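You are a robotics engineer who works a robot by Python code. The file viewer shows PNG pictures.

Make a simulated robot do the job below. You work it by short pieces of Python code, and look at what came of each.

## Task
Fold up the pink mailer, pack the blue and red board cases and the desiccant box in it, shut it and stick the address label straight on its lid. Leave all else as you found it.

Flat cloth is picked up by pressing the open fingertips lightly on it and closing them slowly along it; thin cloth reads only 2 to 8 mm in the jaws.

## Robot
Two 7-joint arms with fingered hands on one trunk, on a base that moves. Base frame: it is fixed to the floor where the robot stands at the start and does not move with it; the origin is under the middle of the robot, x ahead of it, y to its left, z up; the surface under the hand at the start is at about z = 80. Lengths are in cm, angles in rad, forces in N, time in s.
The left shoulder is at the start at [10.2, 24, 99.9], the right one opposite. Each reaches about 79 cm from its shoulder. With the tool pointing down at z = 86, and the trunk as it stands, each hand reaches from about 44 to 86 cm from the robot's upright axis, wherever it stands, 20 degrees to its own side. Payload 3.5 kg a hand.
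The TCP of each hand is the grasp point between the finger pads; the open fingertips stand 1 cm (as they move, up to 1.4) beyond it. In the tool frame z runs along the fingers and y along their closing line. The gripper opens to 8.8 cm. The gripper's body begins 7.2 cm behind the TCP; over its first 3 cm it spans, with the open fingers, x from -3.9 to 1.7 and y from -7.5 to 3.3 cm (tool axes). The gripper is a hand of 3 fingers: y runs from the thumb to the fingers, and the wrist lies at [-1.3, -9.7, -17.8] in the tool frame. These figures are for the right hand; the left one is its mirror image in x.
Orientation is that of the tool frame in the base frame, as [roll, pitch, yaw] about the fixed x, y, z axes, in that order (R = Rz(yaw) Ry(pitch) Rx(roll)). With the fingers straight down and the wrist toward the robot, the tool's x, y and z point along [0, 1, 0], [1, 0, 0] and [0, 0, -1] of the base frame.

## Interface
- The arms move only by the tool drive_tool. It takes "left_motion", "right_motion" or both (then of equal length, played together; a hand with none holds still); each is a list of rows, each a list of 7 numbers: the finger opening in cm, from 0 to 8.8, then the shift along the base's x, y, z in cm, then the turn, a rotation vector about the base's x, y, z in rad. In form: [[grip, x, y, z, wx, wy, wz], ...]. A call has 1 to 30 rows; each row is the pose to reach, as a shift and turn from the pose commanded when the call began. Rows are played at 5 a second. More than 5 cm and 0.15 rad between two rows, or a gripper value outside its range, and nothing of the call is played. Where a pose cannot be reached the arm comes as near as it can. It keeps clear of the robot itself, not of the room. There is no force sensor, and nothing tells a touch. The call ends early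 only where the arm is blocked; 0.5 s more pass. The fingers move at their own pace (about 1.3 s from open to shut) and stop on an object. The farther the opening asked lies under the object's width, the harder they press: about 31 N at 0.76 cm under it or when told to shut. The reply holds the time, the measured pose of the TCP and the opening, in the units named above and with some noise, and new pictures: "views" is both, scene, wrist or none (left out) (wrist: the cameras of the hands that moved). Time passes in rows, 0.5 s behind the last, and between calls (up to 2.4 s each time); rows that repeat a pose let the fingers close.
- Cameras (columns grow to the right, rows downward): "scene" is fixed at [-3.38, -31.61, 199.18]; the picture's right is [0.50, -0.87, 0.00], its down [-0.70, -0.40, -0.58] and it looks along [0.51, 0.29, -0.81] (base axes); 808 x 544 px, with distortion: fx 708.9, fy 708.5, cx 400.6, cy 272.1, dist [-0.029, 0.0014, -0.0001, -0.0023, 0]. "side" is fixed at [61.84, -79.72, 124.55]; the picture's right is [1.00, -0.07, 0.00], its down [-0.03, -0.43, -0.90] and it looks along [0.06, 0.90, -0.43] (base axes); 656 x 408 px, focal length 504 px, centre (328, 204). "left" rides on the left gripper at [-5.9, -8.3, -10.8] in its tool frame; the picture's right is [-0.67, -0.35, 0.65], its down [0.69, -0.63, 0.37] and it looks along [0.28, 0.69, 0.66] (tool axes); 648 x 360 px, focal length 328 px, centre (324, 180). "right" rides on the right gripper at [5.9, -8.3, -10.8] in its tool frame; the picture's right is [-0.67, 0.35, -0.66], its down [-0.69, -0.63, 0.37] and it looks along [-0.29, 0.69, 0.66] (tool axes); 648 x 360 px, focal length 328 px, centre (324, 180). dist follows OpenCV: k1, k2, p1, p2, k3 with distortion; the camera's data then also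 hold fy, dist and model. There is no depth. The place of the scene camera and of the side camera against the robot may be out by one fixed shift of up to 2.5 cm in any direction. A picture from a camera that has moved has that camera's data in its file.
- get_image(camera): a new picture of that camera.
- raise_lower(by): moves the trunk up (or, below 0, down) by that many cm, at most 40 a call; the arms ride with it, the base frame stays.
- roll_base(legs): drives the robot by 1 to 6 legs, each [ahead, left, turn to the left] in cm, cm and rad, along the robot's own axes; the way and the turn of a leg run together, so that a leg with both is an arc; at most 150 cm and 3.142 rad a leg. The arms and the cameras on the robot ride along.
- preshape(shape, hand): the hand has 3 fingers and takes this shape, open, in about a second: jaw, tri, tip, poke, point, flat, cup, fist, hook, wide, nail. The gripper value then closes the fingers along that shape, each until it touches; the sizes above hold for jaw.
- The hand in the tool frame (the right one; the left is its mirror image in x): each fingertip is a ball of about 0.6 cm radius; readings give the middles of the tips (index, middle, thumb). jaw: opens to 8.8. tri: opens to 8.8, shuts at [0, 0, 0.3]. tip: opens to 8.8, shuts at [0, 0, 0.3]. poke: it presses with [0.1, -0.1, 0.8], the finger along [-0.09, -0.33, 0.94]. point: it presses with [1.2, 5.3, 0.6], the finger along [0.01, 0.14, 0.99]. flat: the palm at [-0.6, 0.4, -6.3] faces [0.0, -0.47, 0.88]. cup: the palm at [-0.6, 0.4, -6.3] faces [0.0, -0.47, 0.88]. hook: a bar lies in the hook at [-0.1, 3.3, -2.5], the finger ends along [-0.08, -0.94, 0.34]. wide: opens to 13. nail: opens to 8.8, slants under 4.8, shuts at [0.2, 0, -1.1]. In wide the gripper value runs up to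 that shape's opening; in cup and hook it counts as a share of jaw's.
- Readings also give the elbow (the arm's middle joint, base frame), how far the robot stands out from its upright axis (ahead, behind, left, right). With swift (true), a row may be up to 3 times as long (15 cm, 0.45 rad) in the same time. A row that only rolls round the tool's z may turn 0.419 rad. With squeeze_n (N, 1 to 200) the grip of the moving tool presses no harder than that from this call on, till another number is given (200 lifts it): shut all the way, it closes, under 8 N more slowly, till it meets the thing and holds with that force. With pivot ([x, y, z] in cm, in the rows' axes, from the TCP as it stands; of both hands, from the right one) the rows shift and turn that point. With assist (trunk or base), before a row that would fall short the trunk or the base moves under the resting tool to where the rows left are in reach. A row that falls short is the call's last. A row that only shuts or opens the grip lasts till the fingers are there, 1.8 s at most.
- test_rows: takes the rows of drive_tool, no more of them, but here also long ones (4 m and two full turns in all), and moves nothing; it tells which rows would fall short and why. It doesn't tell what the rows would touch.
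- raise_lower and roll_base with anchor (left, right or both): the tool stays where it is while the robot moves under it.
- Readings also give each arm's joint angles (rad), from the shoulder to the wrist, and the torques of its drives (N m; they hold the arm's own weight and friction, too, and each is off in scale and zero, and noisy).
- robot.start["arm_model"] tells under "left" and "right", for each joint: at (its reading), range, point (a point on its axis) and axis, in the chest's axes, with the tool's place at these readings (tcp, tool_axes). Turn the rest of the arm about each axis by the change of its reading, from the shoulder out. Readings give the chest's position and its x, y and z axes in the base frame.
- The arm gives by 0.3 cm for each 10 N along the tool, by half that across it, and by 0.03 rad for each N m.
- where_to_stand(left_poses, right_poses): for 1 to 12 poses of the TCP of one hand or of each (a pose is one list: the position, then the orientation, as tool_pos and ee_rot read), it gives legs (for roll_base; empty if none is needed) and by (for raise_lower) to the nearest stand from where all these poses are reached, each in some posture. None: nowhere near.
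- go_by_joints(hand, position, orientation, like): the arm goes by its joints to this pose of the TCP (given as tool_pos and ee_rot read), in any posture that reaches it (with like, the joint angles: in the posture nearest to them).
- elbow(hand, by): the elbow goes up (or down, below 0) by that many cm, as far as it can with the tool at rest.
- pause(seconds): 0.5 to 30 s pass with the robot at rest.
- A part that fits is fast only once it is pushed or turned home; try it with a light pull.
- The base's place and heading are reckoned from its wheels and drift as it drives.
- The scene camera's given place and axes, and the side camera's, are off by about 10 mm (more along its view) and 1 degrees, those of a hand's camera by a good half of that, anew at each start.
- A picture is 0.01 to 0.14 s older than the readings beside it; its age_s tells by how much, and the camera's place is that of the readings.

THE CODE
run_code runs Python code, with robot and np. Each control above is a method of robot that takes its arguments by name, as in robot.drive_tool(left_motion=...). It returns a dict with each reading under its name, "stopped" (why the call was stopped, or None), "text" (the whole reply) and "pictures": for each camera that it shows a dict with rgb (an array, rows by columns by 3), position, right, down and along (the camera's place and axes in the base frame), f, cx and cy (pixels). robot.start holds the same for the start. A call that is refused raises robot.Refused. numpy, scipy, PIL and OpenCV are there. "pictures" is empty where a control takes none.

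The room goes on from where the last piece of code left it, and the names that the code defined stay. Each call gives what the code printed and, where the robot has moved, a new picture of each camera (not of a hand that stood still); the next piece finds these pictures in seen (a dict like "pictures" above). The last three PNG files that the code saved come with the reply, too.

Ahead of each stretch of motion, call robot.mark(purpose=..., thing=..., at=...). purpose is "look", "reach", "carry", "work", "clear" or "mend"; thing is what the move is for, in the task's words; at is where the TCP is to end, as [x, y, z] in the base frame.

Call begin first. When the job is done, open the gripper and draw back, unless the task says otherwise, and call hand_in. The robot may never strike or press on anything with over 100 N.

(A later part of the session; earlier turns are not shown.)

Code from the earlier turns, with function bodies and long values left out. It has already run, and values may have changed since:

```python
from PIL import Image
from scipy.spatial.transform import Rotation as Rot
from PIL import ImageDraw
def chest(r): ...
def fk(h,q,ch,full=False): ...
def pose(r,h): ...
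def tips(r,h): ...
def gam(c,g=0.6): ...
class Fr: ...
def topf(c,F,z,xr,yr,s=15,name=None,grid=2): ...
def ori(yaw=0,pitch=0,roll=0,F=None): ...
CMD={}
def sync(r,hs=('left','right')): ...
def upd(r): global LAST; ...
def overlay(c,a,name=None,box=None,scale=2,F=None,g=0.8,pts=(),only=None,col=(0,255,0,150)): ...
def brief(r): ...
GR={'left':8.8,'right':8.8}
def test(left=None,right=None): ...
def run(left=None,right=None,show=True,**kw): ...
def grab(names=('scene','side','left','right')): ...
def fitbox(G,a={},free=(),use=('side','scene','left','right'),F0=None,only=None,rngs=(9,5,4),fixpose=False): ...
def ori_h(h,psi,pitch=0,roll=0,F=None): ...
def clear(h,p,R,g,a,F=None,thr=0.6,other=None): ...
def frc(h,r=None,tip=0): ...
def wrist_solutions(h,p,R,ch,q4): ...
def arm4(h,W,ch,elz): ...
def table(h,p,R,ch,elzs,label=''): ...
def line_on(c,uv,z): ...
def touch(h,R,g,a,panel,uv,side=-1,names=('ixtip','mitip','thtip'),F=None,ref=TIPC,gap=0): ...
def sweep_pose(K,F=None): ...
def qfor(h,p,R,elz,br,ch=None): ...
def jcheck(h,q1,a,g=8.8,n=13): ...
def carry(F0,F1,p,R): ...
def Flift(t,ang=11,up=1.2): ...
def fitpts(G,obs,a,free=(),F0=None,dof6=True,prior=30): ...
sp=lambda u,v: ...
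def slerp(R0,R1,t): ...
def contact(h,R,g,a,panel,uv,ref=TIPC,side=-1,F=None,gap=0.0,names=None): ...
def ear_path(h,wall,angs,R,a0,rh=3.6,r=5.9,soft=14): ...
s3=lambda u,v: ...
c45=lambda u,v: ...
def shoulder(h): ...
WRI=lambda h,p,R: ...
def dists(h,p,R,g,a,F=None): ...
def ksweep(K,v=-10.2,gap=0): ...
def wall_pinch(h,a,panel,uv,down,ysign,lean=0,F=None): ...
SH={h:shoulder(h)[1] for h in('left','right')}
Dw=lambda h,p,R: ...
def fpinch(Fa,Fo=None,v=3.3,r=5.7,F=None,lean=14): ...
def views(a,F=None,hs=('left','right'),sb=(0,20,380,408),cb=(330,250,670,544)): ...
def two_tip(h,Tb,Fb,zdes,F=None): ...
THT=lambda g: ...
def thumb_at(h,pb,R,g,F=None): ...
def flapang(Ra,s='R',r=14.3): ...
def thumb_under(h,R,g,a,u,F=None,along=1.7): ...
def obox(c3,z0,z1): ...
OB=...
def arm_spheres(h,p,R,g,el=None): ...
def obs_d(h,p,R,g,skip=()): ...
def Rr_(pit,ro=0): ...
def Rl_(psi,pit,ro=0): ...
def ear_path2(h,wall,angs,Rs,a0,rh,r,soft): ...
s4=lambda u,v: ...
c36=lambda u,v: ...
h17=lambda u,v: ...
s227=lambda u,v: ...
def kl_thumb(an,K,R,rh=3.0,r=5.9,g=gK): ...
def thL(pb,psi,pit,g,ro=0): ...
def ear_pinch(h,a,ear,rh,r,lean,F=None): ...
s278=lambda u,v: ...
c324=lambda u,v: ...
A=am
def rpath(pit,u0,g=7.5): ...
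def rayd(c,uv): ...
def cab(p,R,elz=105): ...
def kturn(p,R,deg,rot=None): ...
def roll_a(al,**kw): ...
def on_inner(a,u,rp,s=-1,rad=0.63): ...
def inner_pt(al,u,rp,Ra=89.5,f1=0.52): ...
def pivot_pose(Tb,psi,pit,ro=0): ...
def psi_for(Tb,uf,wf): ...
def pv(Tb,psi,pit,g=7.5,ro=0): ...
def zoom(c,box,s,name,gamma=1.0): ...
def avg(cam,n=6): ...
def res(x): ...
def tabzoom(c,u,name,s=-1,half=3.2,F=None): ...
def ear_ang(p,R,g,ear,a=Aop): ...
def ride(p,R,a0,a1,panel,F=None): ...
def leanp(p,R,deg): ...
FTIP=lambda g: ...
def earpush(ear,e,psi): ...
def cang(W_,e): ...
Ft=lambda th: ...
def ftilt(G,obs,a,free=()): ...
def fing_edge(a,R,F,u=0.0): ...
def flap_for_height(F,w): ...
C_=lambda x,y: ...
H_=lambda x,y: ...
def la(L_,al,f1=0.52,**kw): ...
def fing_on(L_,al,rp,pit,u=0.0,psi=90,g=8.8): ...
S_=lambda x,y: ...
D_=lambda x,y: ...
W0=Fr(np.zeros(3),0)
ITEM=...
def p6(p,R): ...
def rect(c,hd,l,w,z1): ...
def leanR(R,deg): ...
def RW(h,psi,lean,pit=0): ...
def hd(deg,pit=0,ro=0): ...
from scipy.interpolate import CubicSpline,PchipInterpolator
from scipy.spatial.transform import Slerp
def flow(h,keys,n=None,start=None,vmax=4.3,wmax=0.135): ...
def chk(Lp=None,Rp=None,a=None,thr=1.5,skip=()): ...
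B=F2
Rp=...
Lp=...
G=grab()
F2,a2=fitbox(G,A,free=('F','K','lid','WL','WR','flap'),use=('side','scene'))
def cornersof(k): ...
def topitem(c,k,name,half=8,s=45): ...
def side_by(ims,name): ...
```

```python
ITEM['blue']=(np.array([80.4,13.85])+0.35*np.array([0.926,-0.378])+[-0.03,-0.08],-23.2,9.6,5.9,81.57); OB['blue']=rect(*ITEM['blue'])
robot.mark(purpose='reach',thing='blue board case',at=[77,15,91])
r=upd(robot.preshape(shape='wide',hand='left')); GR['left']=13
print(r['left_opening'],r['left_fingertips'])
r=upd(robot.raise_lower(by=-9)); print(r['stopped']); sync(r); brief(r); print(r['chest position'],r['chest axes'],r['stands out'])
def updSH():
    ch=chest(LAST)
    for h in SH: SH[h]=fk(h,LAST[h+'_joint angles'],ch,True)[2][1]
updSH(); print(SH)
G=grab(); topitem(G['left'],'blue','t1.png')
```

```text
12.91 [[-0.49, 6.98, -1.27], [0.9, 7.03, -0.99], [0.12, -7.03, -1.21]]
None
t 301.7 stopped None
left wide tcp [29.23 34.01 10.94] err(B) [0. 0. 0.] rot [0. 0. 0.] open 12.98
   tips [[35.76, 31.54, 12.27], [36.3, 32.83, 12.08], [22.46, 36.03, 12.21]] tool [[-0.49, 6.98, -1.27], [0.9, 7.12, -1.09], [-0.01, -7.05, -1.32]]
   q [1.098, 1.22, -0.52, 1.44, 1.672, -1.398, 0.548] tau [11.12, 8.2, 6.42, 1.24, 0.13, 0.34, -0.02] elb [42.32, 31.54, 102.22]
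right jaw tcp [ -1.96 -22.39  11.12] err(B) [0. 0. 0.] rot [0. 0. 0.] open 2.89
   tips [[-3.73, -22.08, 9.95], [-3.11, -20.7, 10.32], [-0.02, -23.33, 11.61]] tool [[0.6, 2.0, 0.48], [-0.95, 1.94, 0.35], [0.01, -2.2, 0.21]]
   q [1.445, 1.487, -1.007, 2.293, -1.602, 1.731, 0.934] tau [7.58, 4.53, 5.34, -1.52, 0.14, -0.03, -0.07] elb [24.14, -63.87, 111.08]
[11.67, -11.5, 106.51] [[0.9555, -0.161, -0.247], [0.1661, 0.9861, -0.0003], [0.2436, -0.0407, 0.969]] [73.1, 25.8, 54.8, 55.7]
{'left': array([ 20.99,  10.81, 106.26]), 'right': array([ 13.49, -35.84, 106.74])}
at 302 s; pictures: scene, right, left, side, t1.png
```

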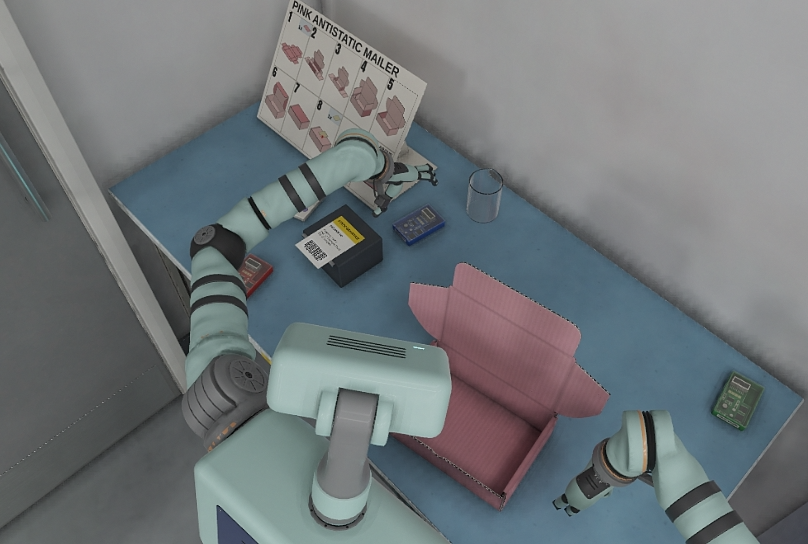

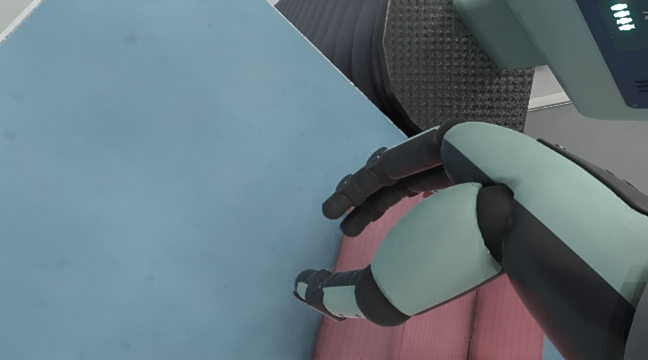

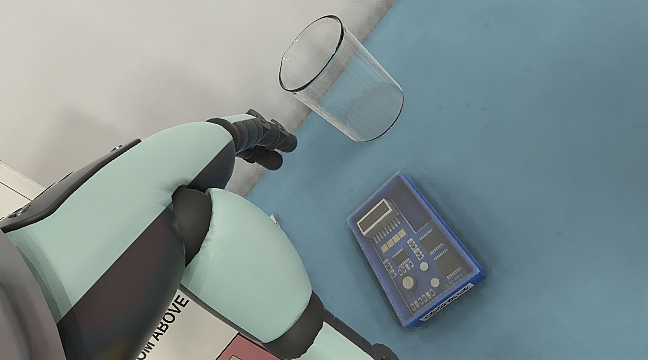

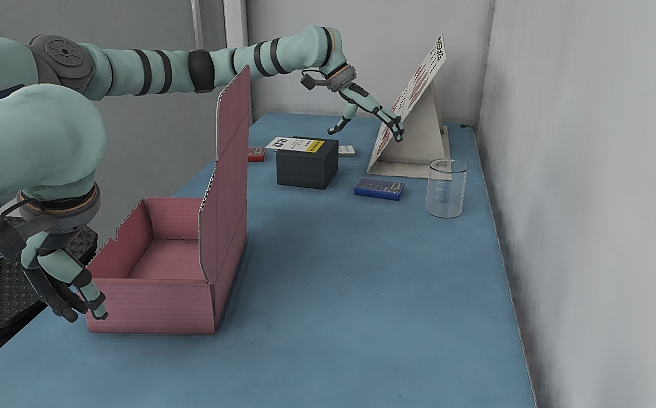

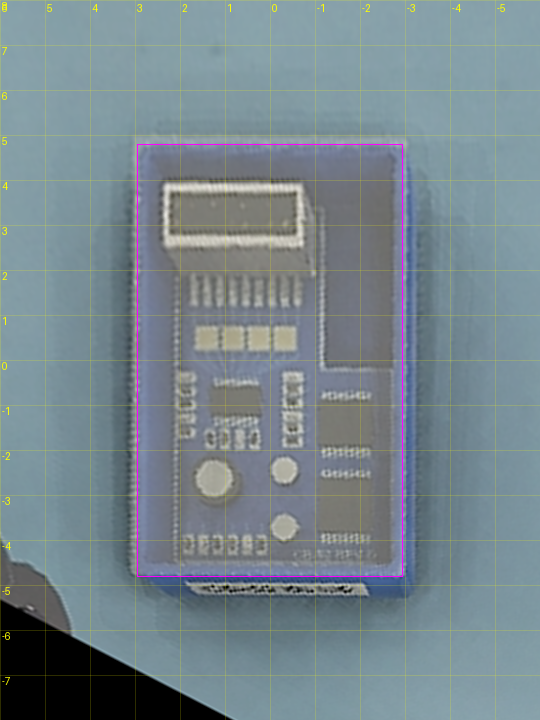

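```python
cb,hb=ITEM['blue'][0]+0.05*np.array([0.92,-0.39]),ITEM['blue'][1]
Rg=hd(hb); pg=np.r_[cb,80.8]
Lp=flow('left',[(pg+[-0.6,0.25,6],Rg,11.6),(pg+[0,0,2.0],Rg,11.0)])
chk(Lp+[(pg,Rg,11)],skip=('blue',)); test(Lp+[(pg,Rg,11)])
robot.mark(purpose='reach',thing='blue board case',at=list(pg))
r=run(Lp)
G=grab(); topitem(G['left'],'blue','t1.png')
Fi=Fr(np.r_[cb,80.0],np.radians(hb)); print(Fi.l(tips(r,'left')))
```

```text
0 L [31.5 33.6  8.6] Dw50 [] {'beaker': 'ix1 2.6'}
1 L [32.6 33.3  5.9] Dw52 [] {'beaker': 'ix1 2.1'}
2 L [33.  33.2  2.7] Dw52 [] {'beaker': 'ix1 2.0'}
3 L [33.  33.2  0.7] Dw52 ['table:ixtip -0.10'] {'beaker': 'ix1 2.0'}
every row is in reach
left fingertips at the last pose, as now bent (base frame): [[86.9, 10.6, 81.8], [87.6, 11.8, 81.7], [74.1, 16.5, 82.0]]
NOTE ["left joints allow a turn about the tool's z of: [0.698, -1.92]"]
t 303.4 stopped None
left wide tcp [33.   33.37  2.56] err(B) [-0.04  0.17 -0.13] rot [0.06 0.2  0.06] open 11.02
   tips [[38.61, 31.06, 2.96], [39.13, 32.44, 2.8], [27.08, 35.24, 3.12]] tool [[-0.54, 6.04, -0.42], [0.93, 6.13, -0.26], [0.03, -6.21, -0.54]]
   q [1.091, 1.025, -0.562, 1.189, 1.531, -1.243, 0.354] tau [12.71, 8.75, 6.13, 1.99, 0.14, 0.33, 0.0] elb [44.73, 27.69, 98.25]
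right jaw tcp [ -1.96 -22.47  11.06] err(B) [-0.   -0.08 -0.06] rot [ 0.06  0.28 -0.07] open 2.89
   tips [[-3.74, -22.16, 9.9], [-3.11, -20.78, 10.27], [-0.03, -23.41, 11.54]] tool [[0.6, 2.0, 0.48], [-0.95, 1.94, 0.35], [0.01, -2.2, 0.21]]
   q [1.445, 1.485, -1.011, 2.29, -1.604, 1.731, 0.932] tau [7.86, 5.01, 5.67, -1.29, 0.18, -0.03, 0.0] elb [24.29, -63.56, 111.01]
[[ 5.96 -0.38  3.07]
 [ 6.04  1.09  2.91]
 [-6.29  0.17  3.23]]
at 303 s; pictures: scene, left, side, t1.png
```

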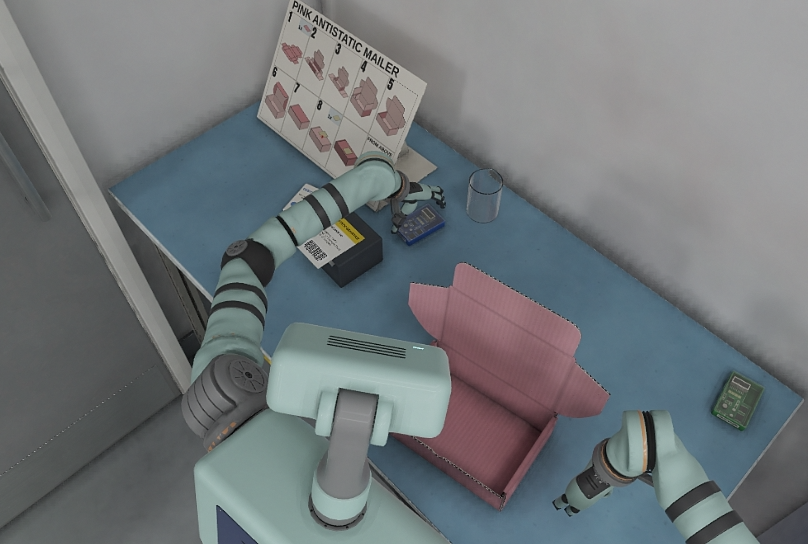

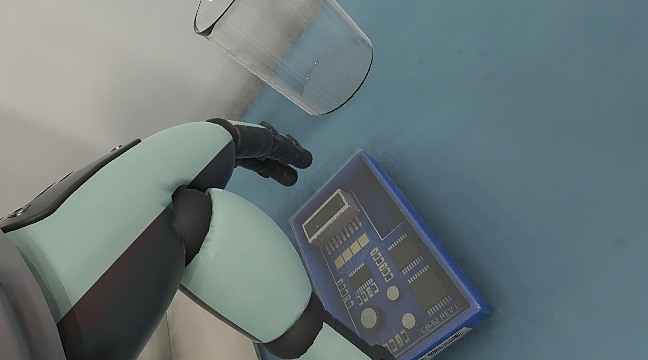

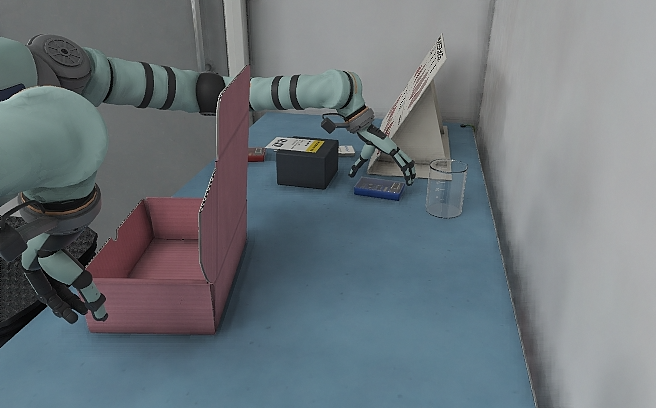

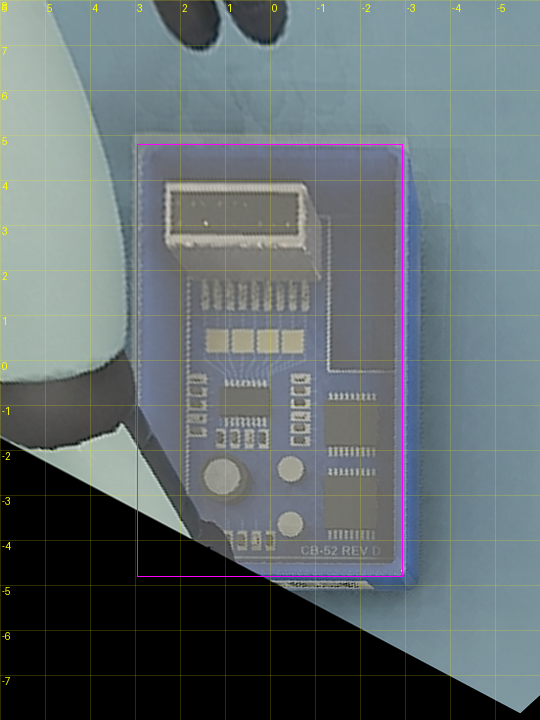

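```python
pg=Fi.w([0.15,-0.15,0.92])
Lp=[(pg+[0,0,0.5],Rg,11.0),(pg,Rg,11.0),(pg,Rg,0.0)]
r=run(Lp,squeeze_n=18)
print(Fi.l(tips(r,'left')),frc('left',tip=None))
G=grab(); topitem(G['left'],'blue','t1.png')
G['side']=avg('side',6); G['scene']=avg('scene',6)
overlay(G['side'],A,'s.png',box=(60,50,270,350),scale=3.6); overlay(G['scene'],A,'c.png',box=(380,250,630,520),scale=4)
```

```text
NOTE ["left joints allow a turn about the tool's z of: [0.698, -1.92]"]
t 305.2 stopped None
left wide tcp [33.15 33.14  0.88] err(B) [0.01 0.12 0.07] rot [0.23 0.15 0.06] open 9.67
   tips [[38.21, 31.1, 0.92], [37.98, 32.52, 0.58], [27.46, 34.91, 1.28]] tool [[-0.44, 5.44, -0.06], [0.85, 4.8, 0.29], [0.01, -5.96, -0.38]]
   q [1.075, 0.997, -0.569, 1.166, 1.496, -1.201, 0.332] tau [9.84, 7.63, 4.46, 1.79, -0.02, -0.27, -0.04] elb [44.76, 27.36, 97.56]
right jaw tcp [ -1.98 -22.51  11.03] err(B) [-0.02 -0.12 -0.09] rot [ 0.06  0.28 -0.07] open 2.89
   tips [[-3.76, -22.2, 9.87], [-3.13, -20.82, 10.24], [-0.04, -23.45, 11.51]] tool [[0.6, 2.0, 0.48], [-0.95, 1.94, 0.35], [0.01, -2.2, 0.21]]
   q [1.443, 1.484, -1.012, 2.29, -1.604, 1.73, 0.932] tau [7.92, 4.39, 5.76, -1.63, 0.21, 0.04, -0.03] elb [24.29, -63.56, 111.01]
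[[ 5.56 -0.47  1.03]
 [ 4.92  0.82  0.69]
 [-5.84 -0.03  1.39]] [ 1.02 -0.62  4.73]
at 305 s; pictures: scene, left, side, t1.png, s.png, c.png
```

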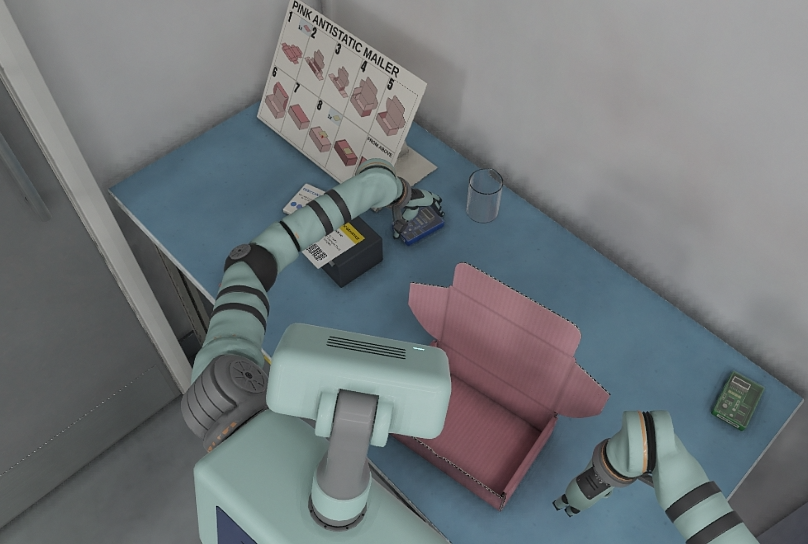

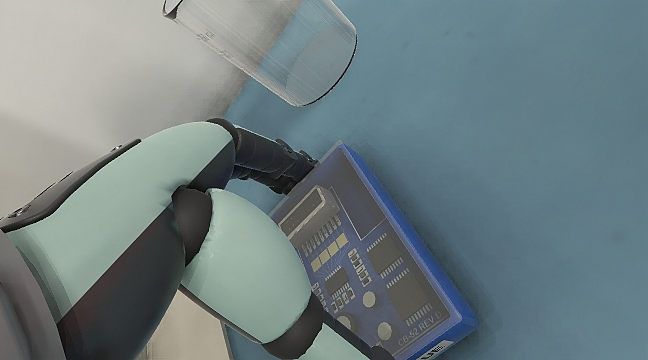

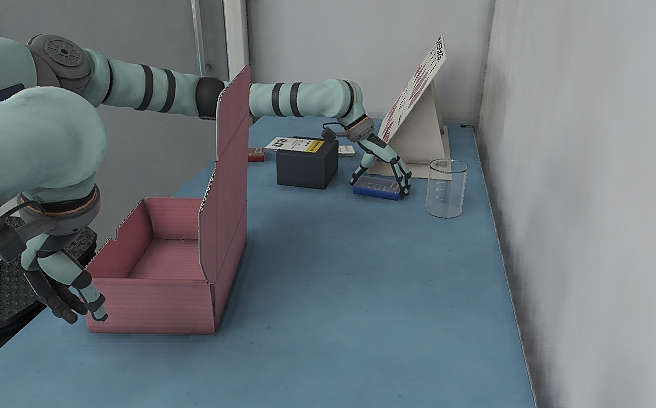

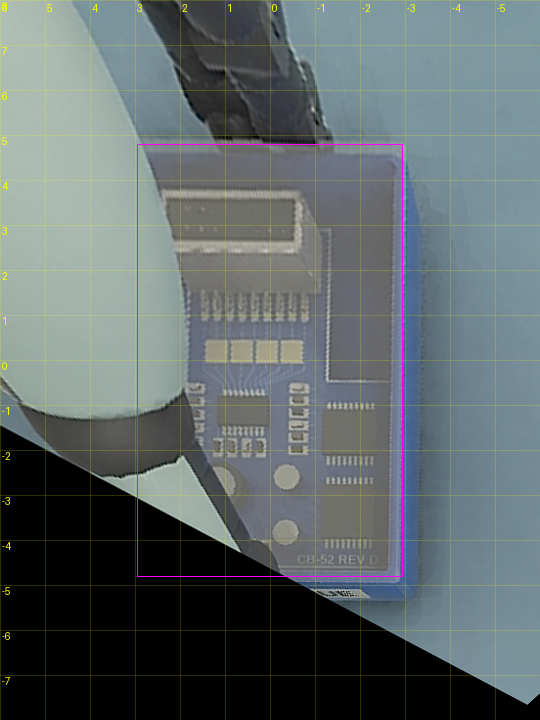

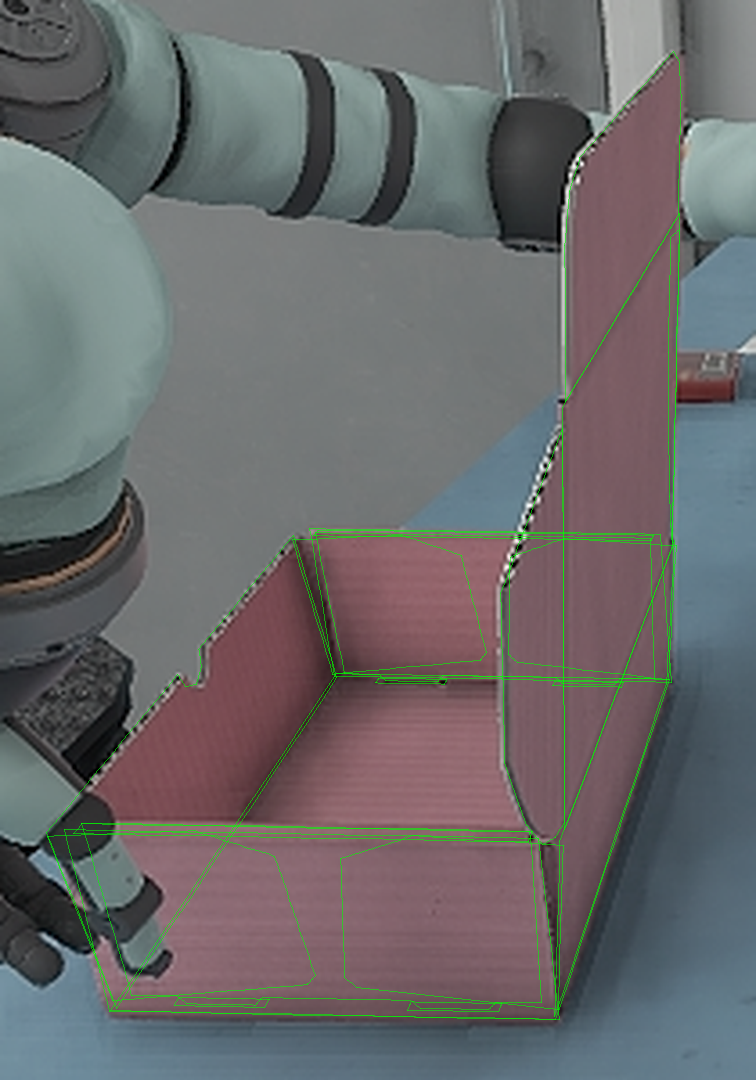

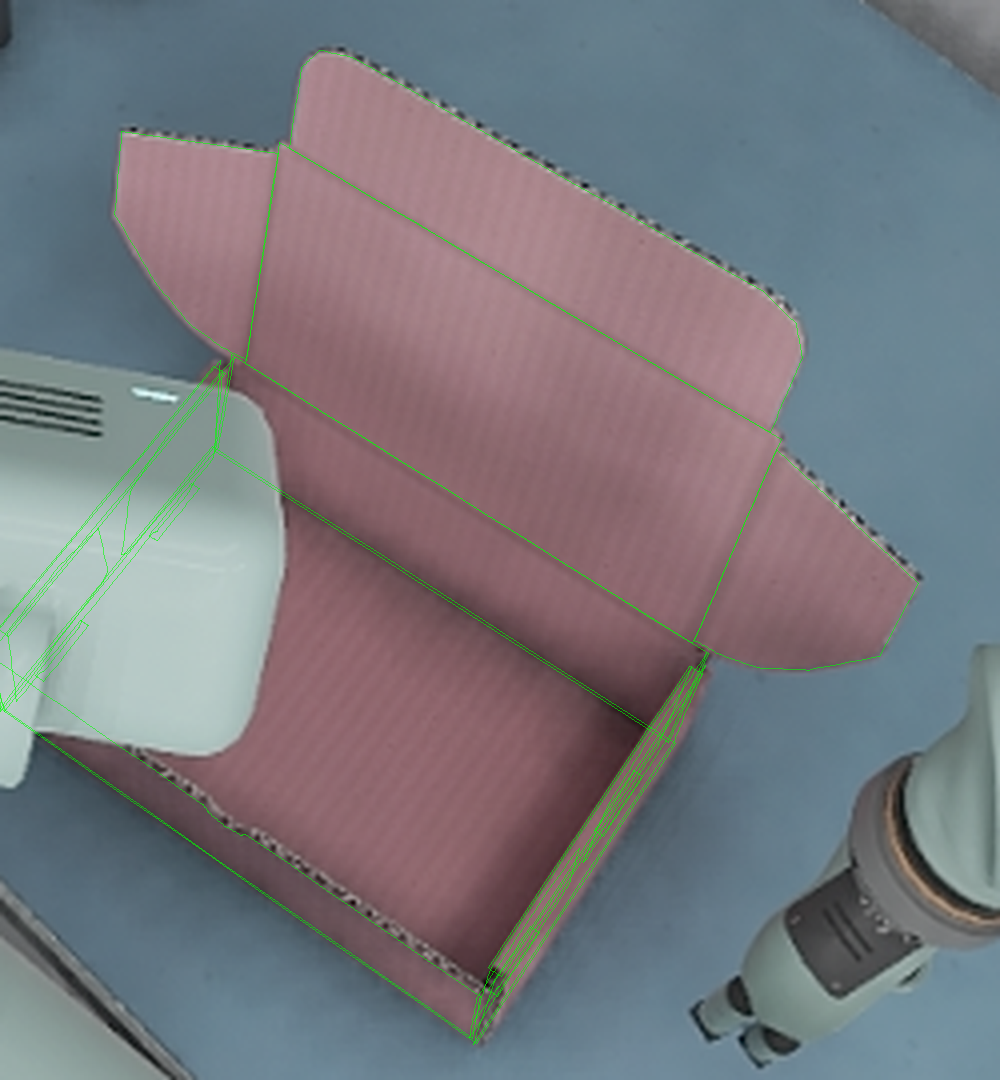

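```python
robot.mark(purpose='carry',thing='blue board case',at=list(B.w([3.2,-3.4,1.2])))
Lp=[(pg+[0,0,0.8],Rg,0),(pg+[-0.2,0,2.0],Rg,0)]
r=run(Lp)
print(Fi.l(tips(r,'left')),frc('left',tip=None))
c=avg('side',5); zoom(c,(330,130,440,220),9,'t1.png',0.7)
```

```text
NOTE ["left joints allow a turn about the tool's z of: [0.698, -1.92]"]
t 306.1 stopped None
left wide tcp [32.77 33.12  2.58] err(B) [-0.17  0.12 -0.23] rot [0.27 0.67 0.01] open 9.34
   tips [[37.55, 31.11, 2.39], [37.58, 32.5, 2.14], [27.34, 34.69, 2.91]] tool [[-0.49, 5.16, 0.13], [0.84, 4.78, 0.38], [-0.11, -5.65, -0.26]]
   q [1.093, 1.023, -0.565, 1.199, 1.524, -1.251, 0.37] tau [13.49, 8.26, 6.29, 1.98, 0.16, 0.3, -0.02] elb [44.91, 27.73, 98.22]
right jaw tcp [ -1.96 -22.48  11.05] err(B) [-0.   -0.09 -0.07] rot [ 0.06  0.28 -0.07] open 2.89
   tips [[-3.74, -22.17, 9.89], [-3.11, -20.79, 10.26], [-0.02, -23.42, 11.53]] tool [[0.6, 2.0, 0.48], [-0.95, 1.94, 0.35], [0.01, -2.2, 0.21]]
   q [1.445, 1.485, -1.011, 2.29, -1.604, 1.731, 0.932] tau [7.71, 4.38, 5.67, -1.5, 0.14, 0.09, -0.08] elb [24.29, -63.56, 111.01]
[[ 4.92 -0.65  2.49]
 [ 4.54  0.68  2.25]
 [-5.88 -0.27  3.02]] [ 0.42  0.02 -0.25]
at 306 s; pictures: scene, left, side, t1.png
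```

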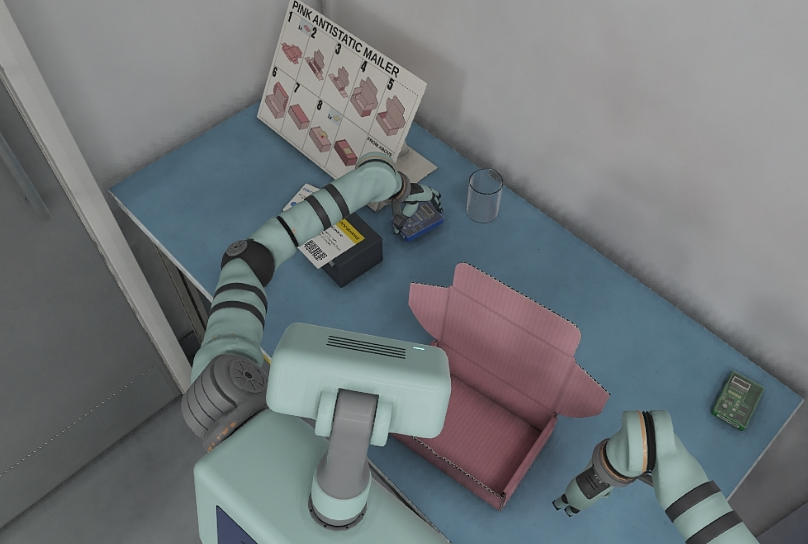

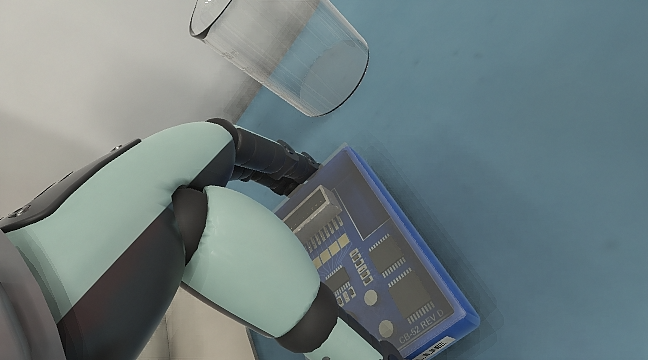

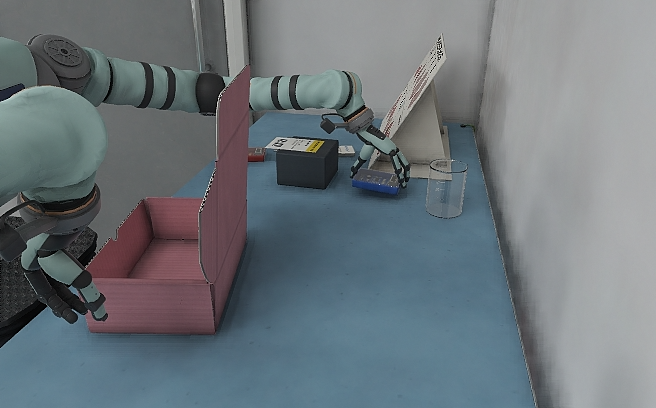

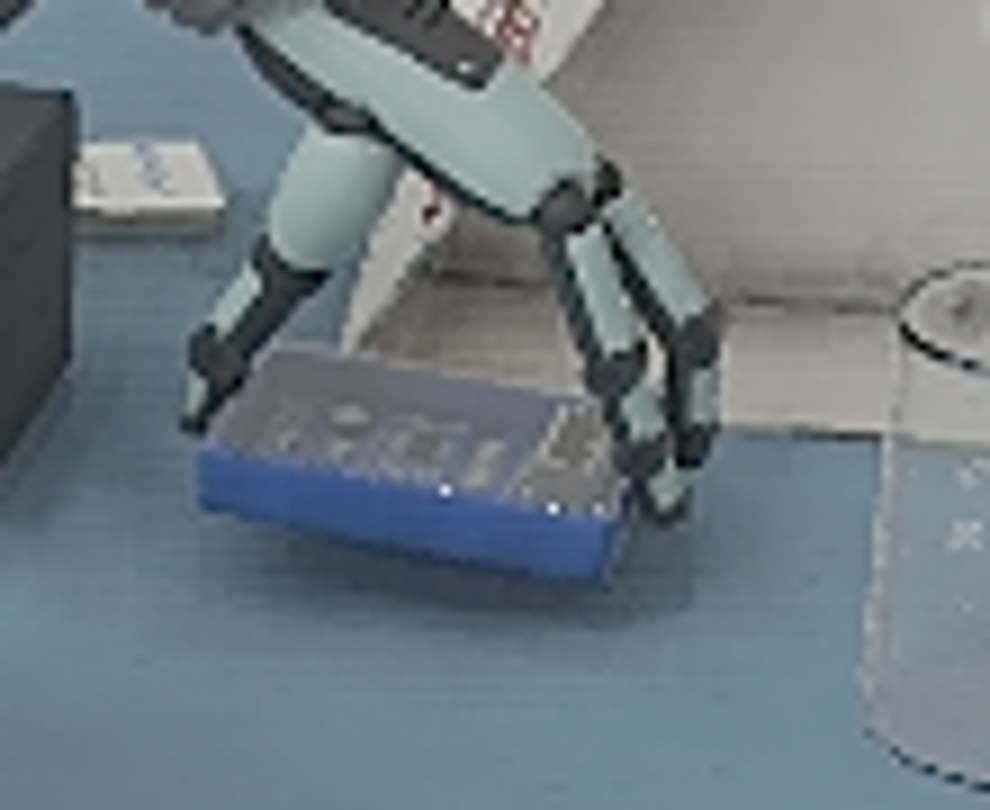

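```python
Rpl=RW('left',90,4,1.5)
Lp=flow('left',[([79.3,14,90.5],hd(-25),0),([73,14.5,93],hd(-34),0),([60,15,93.5],hd(-56),0),([47.5,9,93.5],hd(-84),0),(B.w([1.0,3,13]),RW('left',90,6,1),0),(B.w([2.3,-3.3,10]),RW('left',90,6,1.5),0),(B.w([2.8,-3.8,4]),Rpl,0)])
Lq=Lp+[(B.w([2.9,-3.9,1.2]),Rpl,0)]
chk([(p,R,9.5) for p,R,g in Lq],skip=('blue',),thr=2.5); test(Lq)
```

```text
0 L [32.8 33.2  5.8] Dw52 [] {'beaker': 'ix1 2.6'}
1 L [31.9 33.4  9.7] Dw51 [] 
2 L [29.4 33.5 11.8] Dw49 [] 
3 L [25.  33.3 12.9] Dw46 [] 
4 L [20.8 33.1 13.2] Dw43 [] 
5 L [16.6 32.8 13.3] Dw40 [] 
6 L [12.6 32.5 13.4] Dw38 [] 
7 L [ 8.7 31.6 13.4] Dw35 [] 
8 L [ 4.8 29.7 13.4] Dw32 [] 
9 L [ 1.7 27.4 13.4] Dw29 [] 
10 L [ 0.4 25.  13.4] Dw28 [] 
11 L [ 0.2 21.9 13.4] Dw27 [] 
12 L [ 0.1 17.9 13.3] Dw26 [] 
13 L [ 0.3 13.3 13.3] Dw26 [] 
14 L [ 0.5  8.6 13.2] Dw27 [] 
15 L [ 0.9  4.2 13. ] Dw29 [] 
16 L [ 1.5 -0.1 12.3] Dw31 [] 
17 L [ 2.3 -3.3 10.1] Dw33 [] 
18 L [ 2.7 -3.7  6.5] Dw34 ['KR:mi1 1.87', 'R:ix1 2.12', 'R1:mi1 1.53', 'R2:ix1 1.52'] 
19 L [ 2.8 -3.8  4. ] Dw34 ['KR:ix1 1.81', 'R:ix1 2.06', 'R1:mi2 1.78', 'R2:ix1 1.46'] 
20 L [ 2.9 -3.9  1.2] Dw35 ['table:thtip 0.31', 'base:thtip 0.13', 'lid:flange 2.31', 'KR:ix1 1.71', 'R:ix1 1.96', 'R2:ix1 1.36'] 
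every row is in reach
left fingertips at the last pose, as now bent (base frame): [[45.9, -25.1, 81.0], [47.3, -24.9, 80.9], [47.4, -14.4, 81.2]]
at 306 s; pictures: scene, side
```

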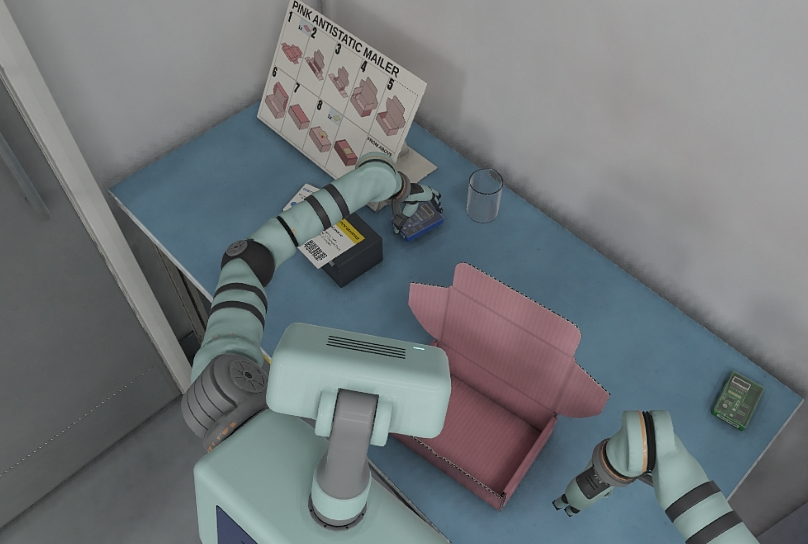

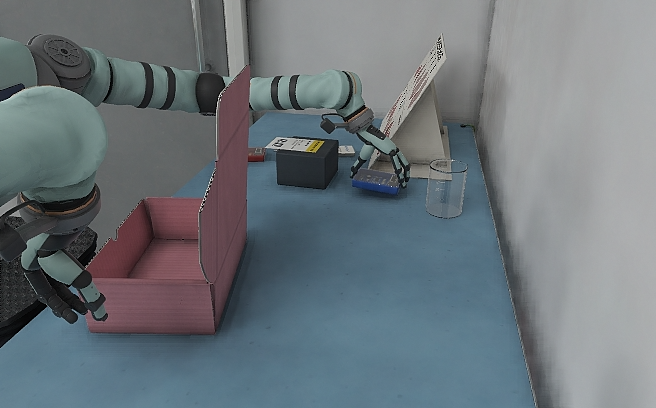

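```python
r=run(Lp)
print(frc('left',tip=None))
G=grab(); views(A,hs=('left',),sb=(40,40,300,360))
```

```text
NOTE ["left joints allow a turn about the tool's z of: [4.538, -1.571]"]
t 310.6 stopped None
left wide tcp [ 2.4  -3.55  3.77] err(B) [-0.4   0.25 -0.23] rot [ 0.61 -0.01  0.17] open 8.95
   tips [[1.97, -8.37, 3.55], [3.32, -8.27, 3.47], [2.27, 2.1, 3.94]] tool [[-0.45, 4.81, 0.27], [0.89, 4.71, 0.44], [-0.11, -5.65, -0.26]]
   q [1.208, 0.695, -0.937, 2.121, 1.574, -1.405, 0.403] tau [11.48, 2.32, 6.2, 1.81, 0.13, 0.28, 0.09] elb [48.02, 18.19, 95.01]
right jaw tcp [ -1.81 -22.54  10.85] err(B) [ 0.16 -0.15 -0.27] rot [ 0.11  0.26 -0.02] open 2.89
   tips [[-3.58, -22.23, 9.69], [-2.96, -20.86, 10.06], [0.13, -23.48, 11.33]] tool [[0.6, 2.0, 0.48], [-0.95, 1.94, 0.35], [0.01, -2.2, 0.21]]
   q [1.424, 1.477, -0.998, 2.286, -1.614, 1.737, 0.93] tau [7.68, 4.94, 5.53, -1.81, 0.18, -0.05, -0.03] elb [24.22, -63.63, 111.08]
[-0.25 -0.49 -0.64]
at 311 s; pictures: scene, left, side, s.png, c.png, h.png
```

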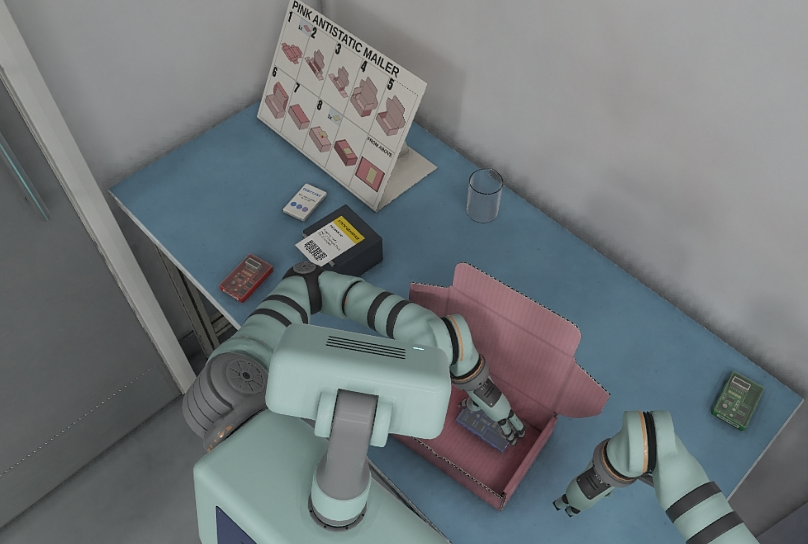

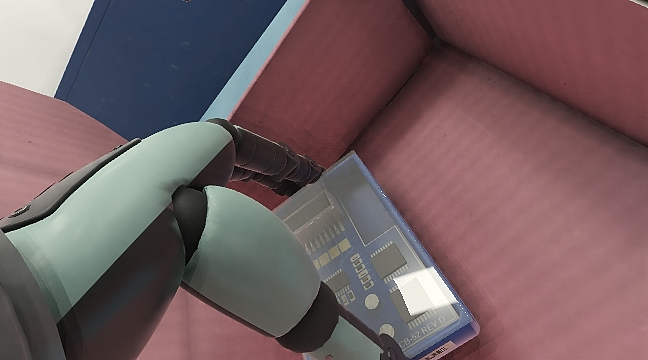

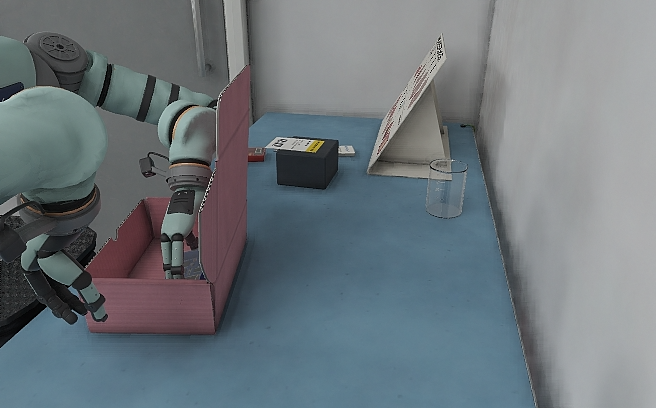

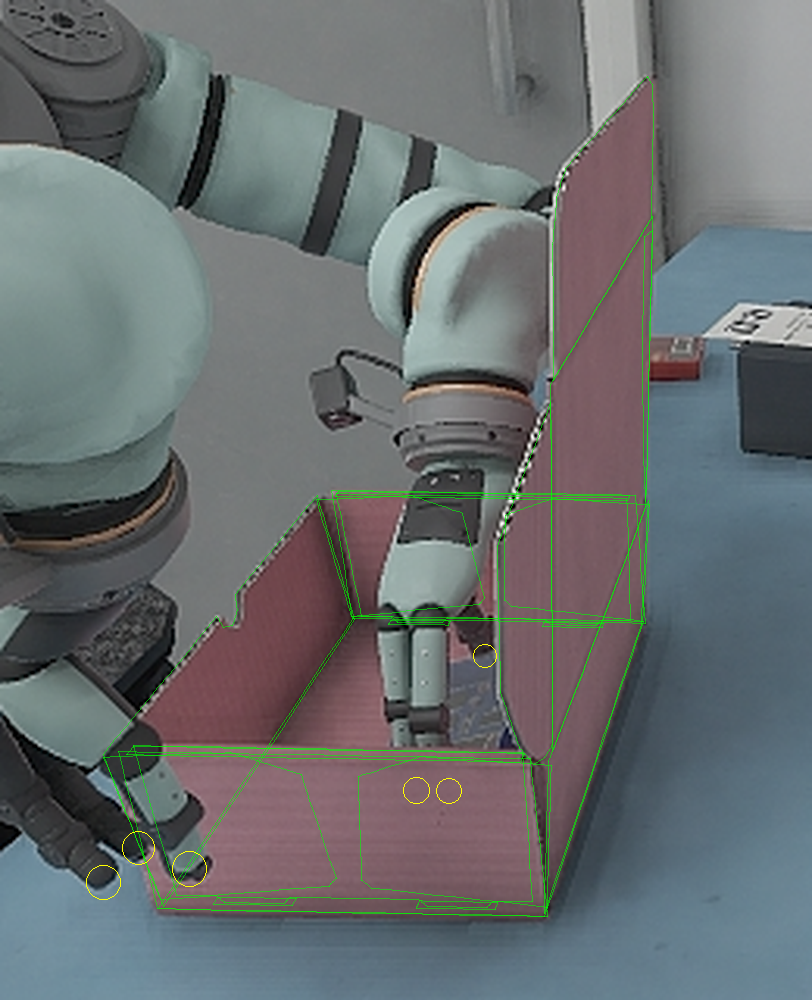

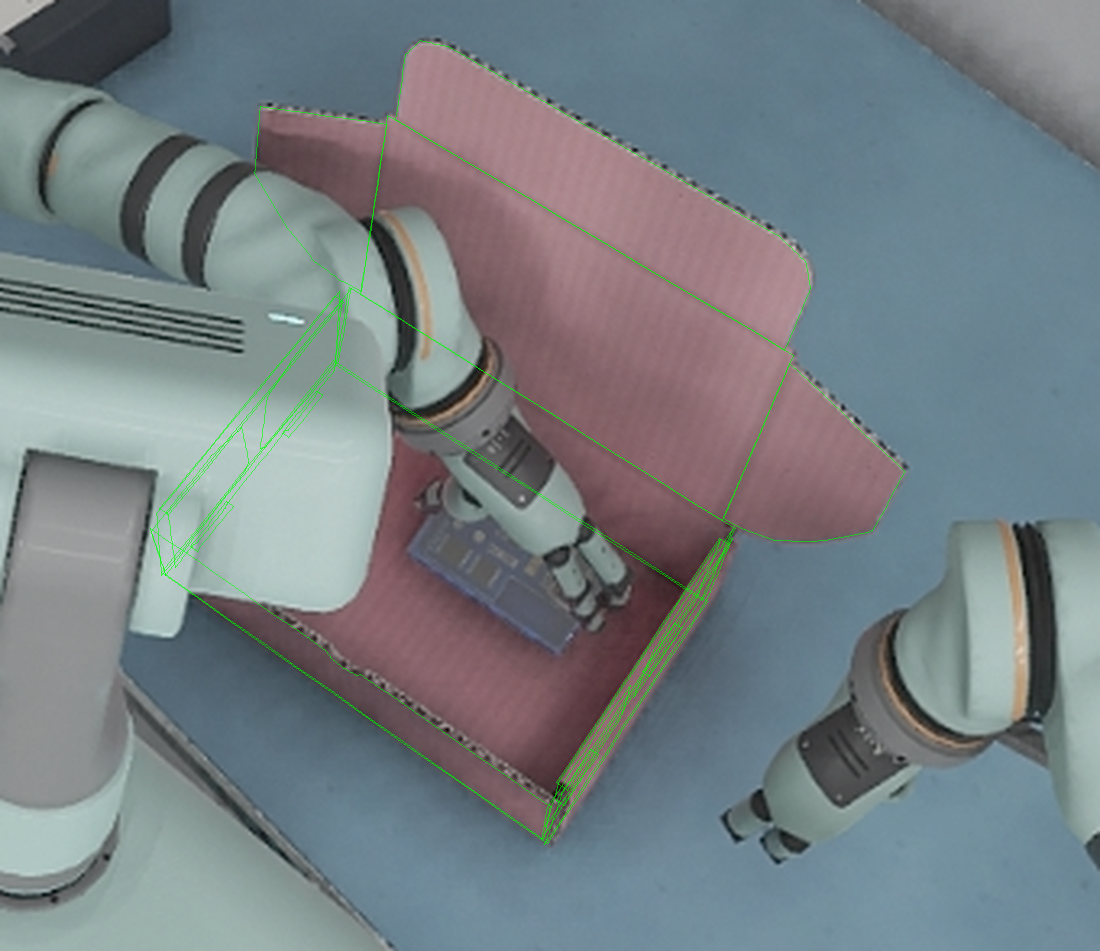

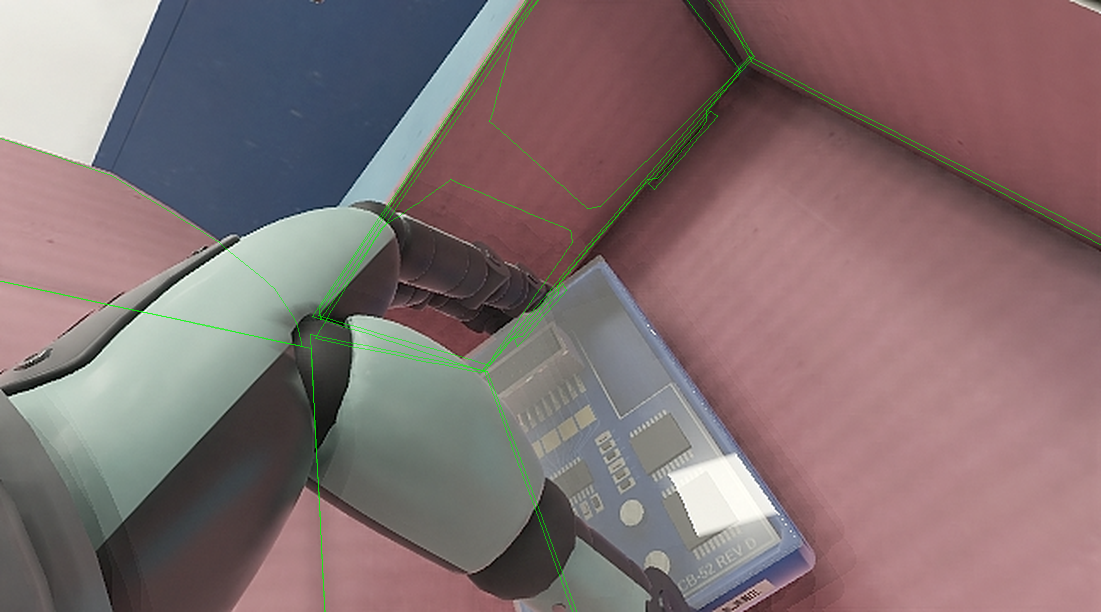

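```python
Rpl=RW('left',90,3,1.5)
L1_=[(B.w([3.1,-4.05,2.2]),Rpl,0),(B.w([3.15,-4.1,1.45]),Rpl,0)]
L2_=[(B.w([3.15,-3.95,1.4]),Rpl,10.7),(B.w([3.15,-3.8,1.45]),Rpl,10.7)]
cd=ITEM['desi'][0]; Rd=hd(0,2)
L3_=flow('left',[(B.w([2.9,-3.6,6]),RW('left',90,5,1.5),10.7),(B.w([2.2,-2.5,10.5]),RW('left',90,6,1),10.7),(B.w([1.5,4,13]),RW('left',90,6,1),10.7),([48,10,94],hd(-78),10.7),([58,27,94],hd(-38),10.7),([69,37.5,91.5],hd(-6,1),10.7),(np.r_[cd-[0.3,0],84.5],Rd,10.6)],start=L2_[-1])
chk(L1_+L2_+L3_,skip=('blue','desi'),thr=1.5); t_=test(L1_+L2_+L3_)
```

```text
0 L [ 3.1 -4.   2.2] Dw35 ['table:thtip 1.23', 'base:thtip 1.05'] 
1 L [ 3.1 -4.1  1.5] Dw36 ['table:thtip 0.48', 'base:thtip 0.30'] 
2 L [ 3.1 -3.9  1.4] Dw36 ['table:thtip 0.52', 'base:thtip 0.34', 'KR:ix1 1.07', 'R:ix1 1.32', 'R2:ix1 0.72'] 
3 L [ 3.1 -3.8  1.5] Dw35 ['table:thtip 0.57', 'base:thtip 0.39', 'KR:ix1 1.22', 'R:ix1 1.47', 'R2:ix1 0.87'] 
4 L [ 3.1 -3.7  3.9] Dw35 ['KR:ix1 1.29', 'R1:mi2 1.49', 'R2:ix1 0.94'] 
5 L [ 2.6 -3.3  8.2] Dw33 [] 
6 L [ 2.1 -1.7 11.3] Dw32 [] 
7 L [ 1.7  2.5 12.8] Dw30 [] 
8 L [ 1.3  6.6 13.2] Dw28 [] 
9 L [ 1.  10.8 13.5] Dw27 [] 
10 L [ 0.8 15.1 13.7] Dw26 [] 
11 L [ 0.7 19.4 13.8] Dw26 [] 
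12 L [ 0.8 23.4 13.9] Dw27 [] 
13 L [ 0.9 27.1 13.9] Dw28 [] 
14 L [ 1.6 30.7 13.9] Dw30 [] 
15 L [ 3.  34.1 13.9] Dw31 [] 
16 L [ 4.8 37.5 13.9] Dw34 [] 
17 L [ 6.8 40.7 13.9] Dw36 [] 
18 L [ 8.8 43.7 13.9] Dw38 [] 
19 L [10.8 46.8 13.8] Dw40 [] 
20 L [13.  50.  13.4] Dw43 [] 
21 L [15.4 53.  12.8] Dw45 [] 
22 L [17.8 55.1 11.9] Dw47 [] 
23 L [20.1 56.3 10.4] Dw49 [] 
24 L [22.1 57.   6.6] Dw50 [] 
25 L [23.2 57.2  4.4] Dw51 [] 
every row is in reach
left fingertips at the last pose, as now bent (base frame): [[78.2, 38.2, 84.3], [78.0, 39.6, 84.1], [67.6, 38.5, 84.4]]
at 311 s; pictures: scene, side
```

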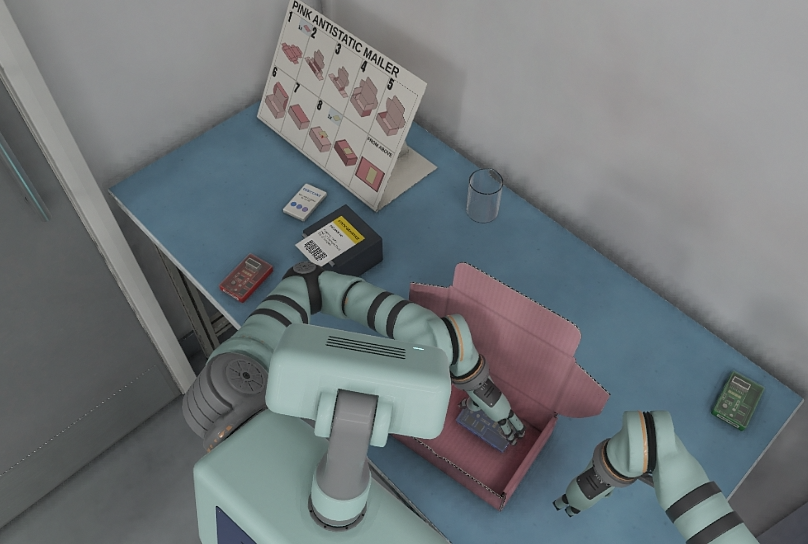

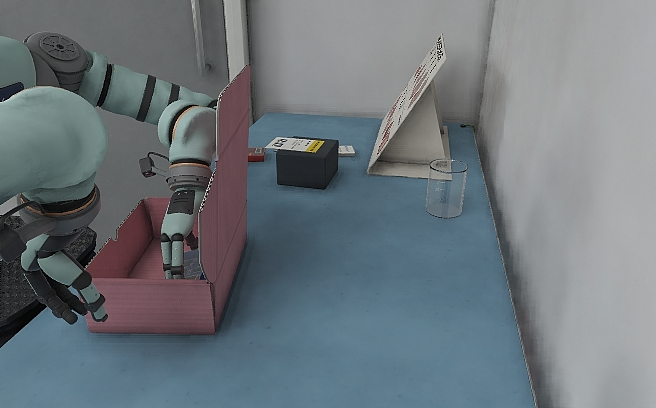

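```python
r=run(L1_,show=False); print(B.l(pose(r,'left')[0]),frc('left',tip=None))
robot.mark(purpose='clear',thing='blue board case',at=list(L3_[2][0]))
r=run(L2_[:1],show=False); print(r['left_opening'],B.l(tips(r,'left')))
if r['left_opening']>10.2 and not r['stopped']:
    robot.mark(purpose='reach',thing='desiccant box',at=list(np.r_[cd,80.8]))
    r=run([(B.w([3.15,-3.8,2.2]),Rpl,10.7)]+L3_)
    G=grab(); G['scene']=avg('scene',6)
    side_by([topitem(G['left'],'desi',None),topf(gam(G['scene'],0.6),B,1.85,(-9,9),(-13,13),40,None,grid=1)],'t1.png')
```

```text
NOTE ["left joints allow a turn about the tool's z of: [4.538, -1.396]"]
[ 2.91 -3.91  1.5 ] [-0.17 -1.14  8.29]
NOTE ["left joints allow a turn about the tool's z of: [4.538, -1.396]"]
8.75 [[ 2.72 -9.05  1.28]
 [ 3.86 -8.78  1.19]
 [ 2.92  2.45  1.64]]
at 312 s; pictures: scene, left, side
```

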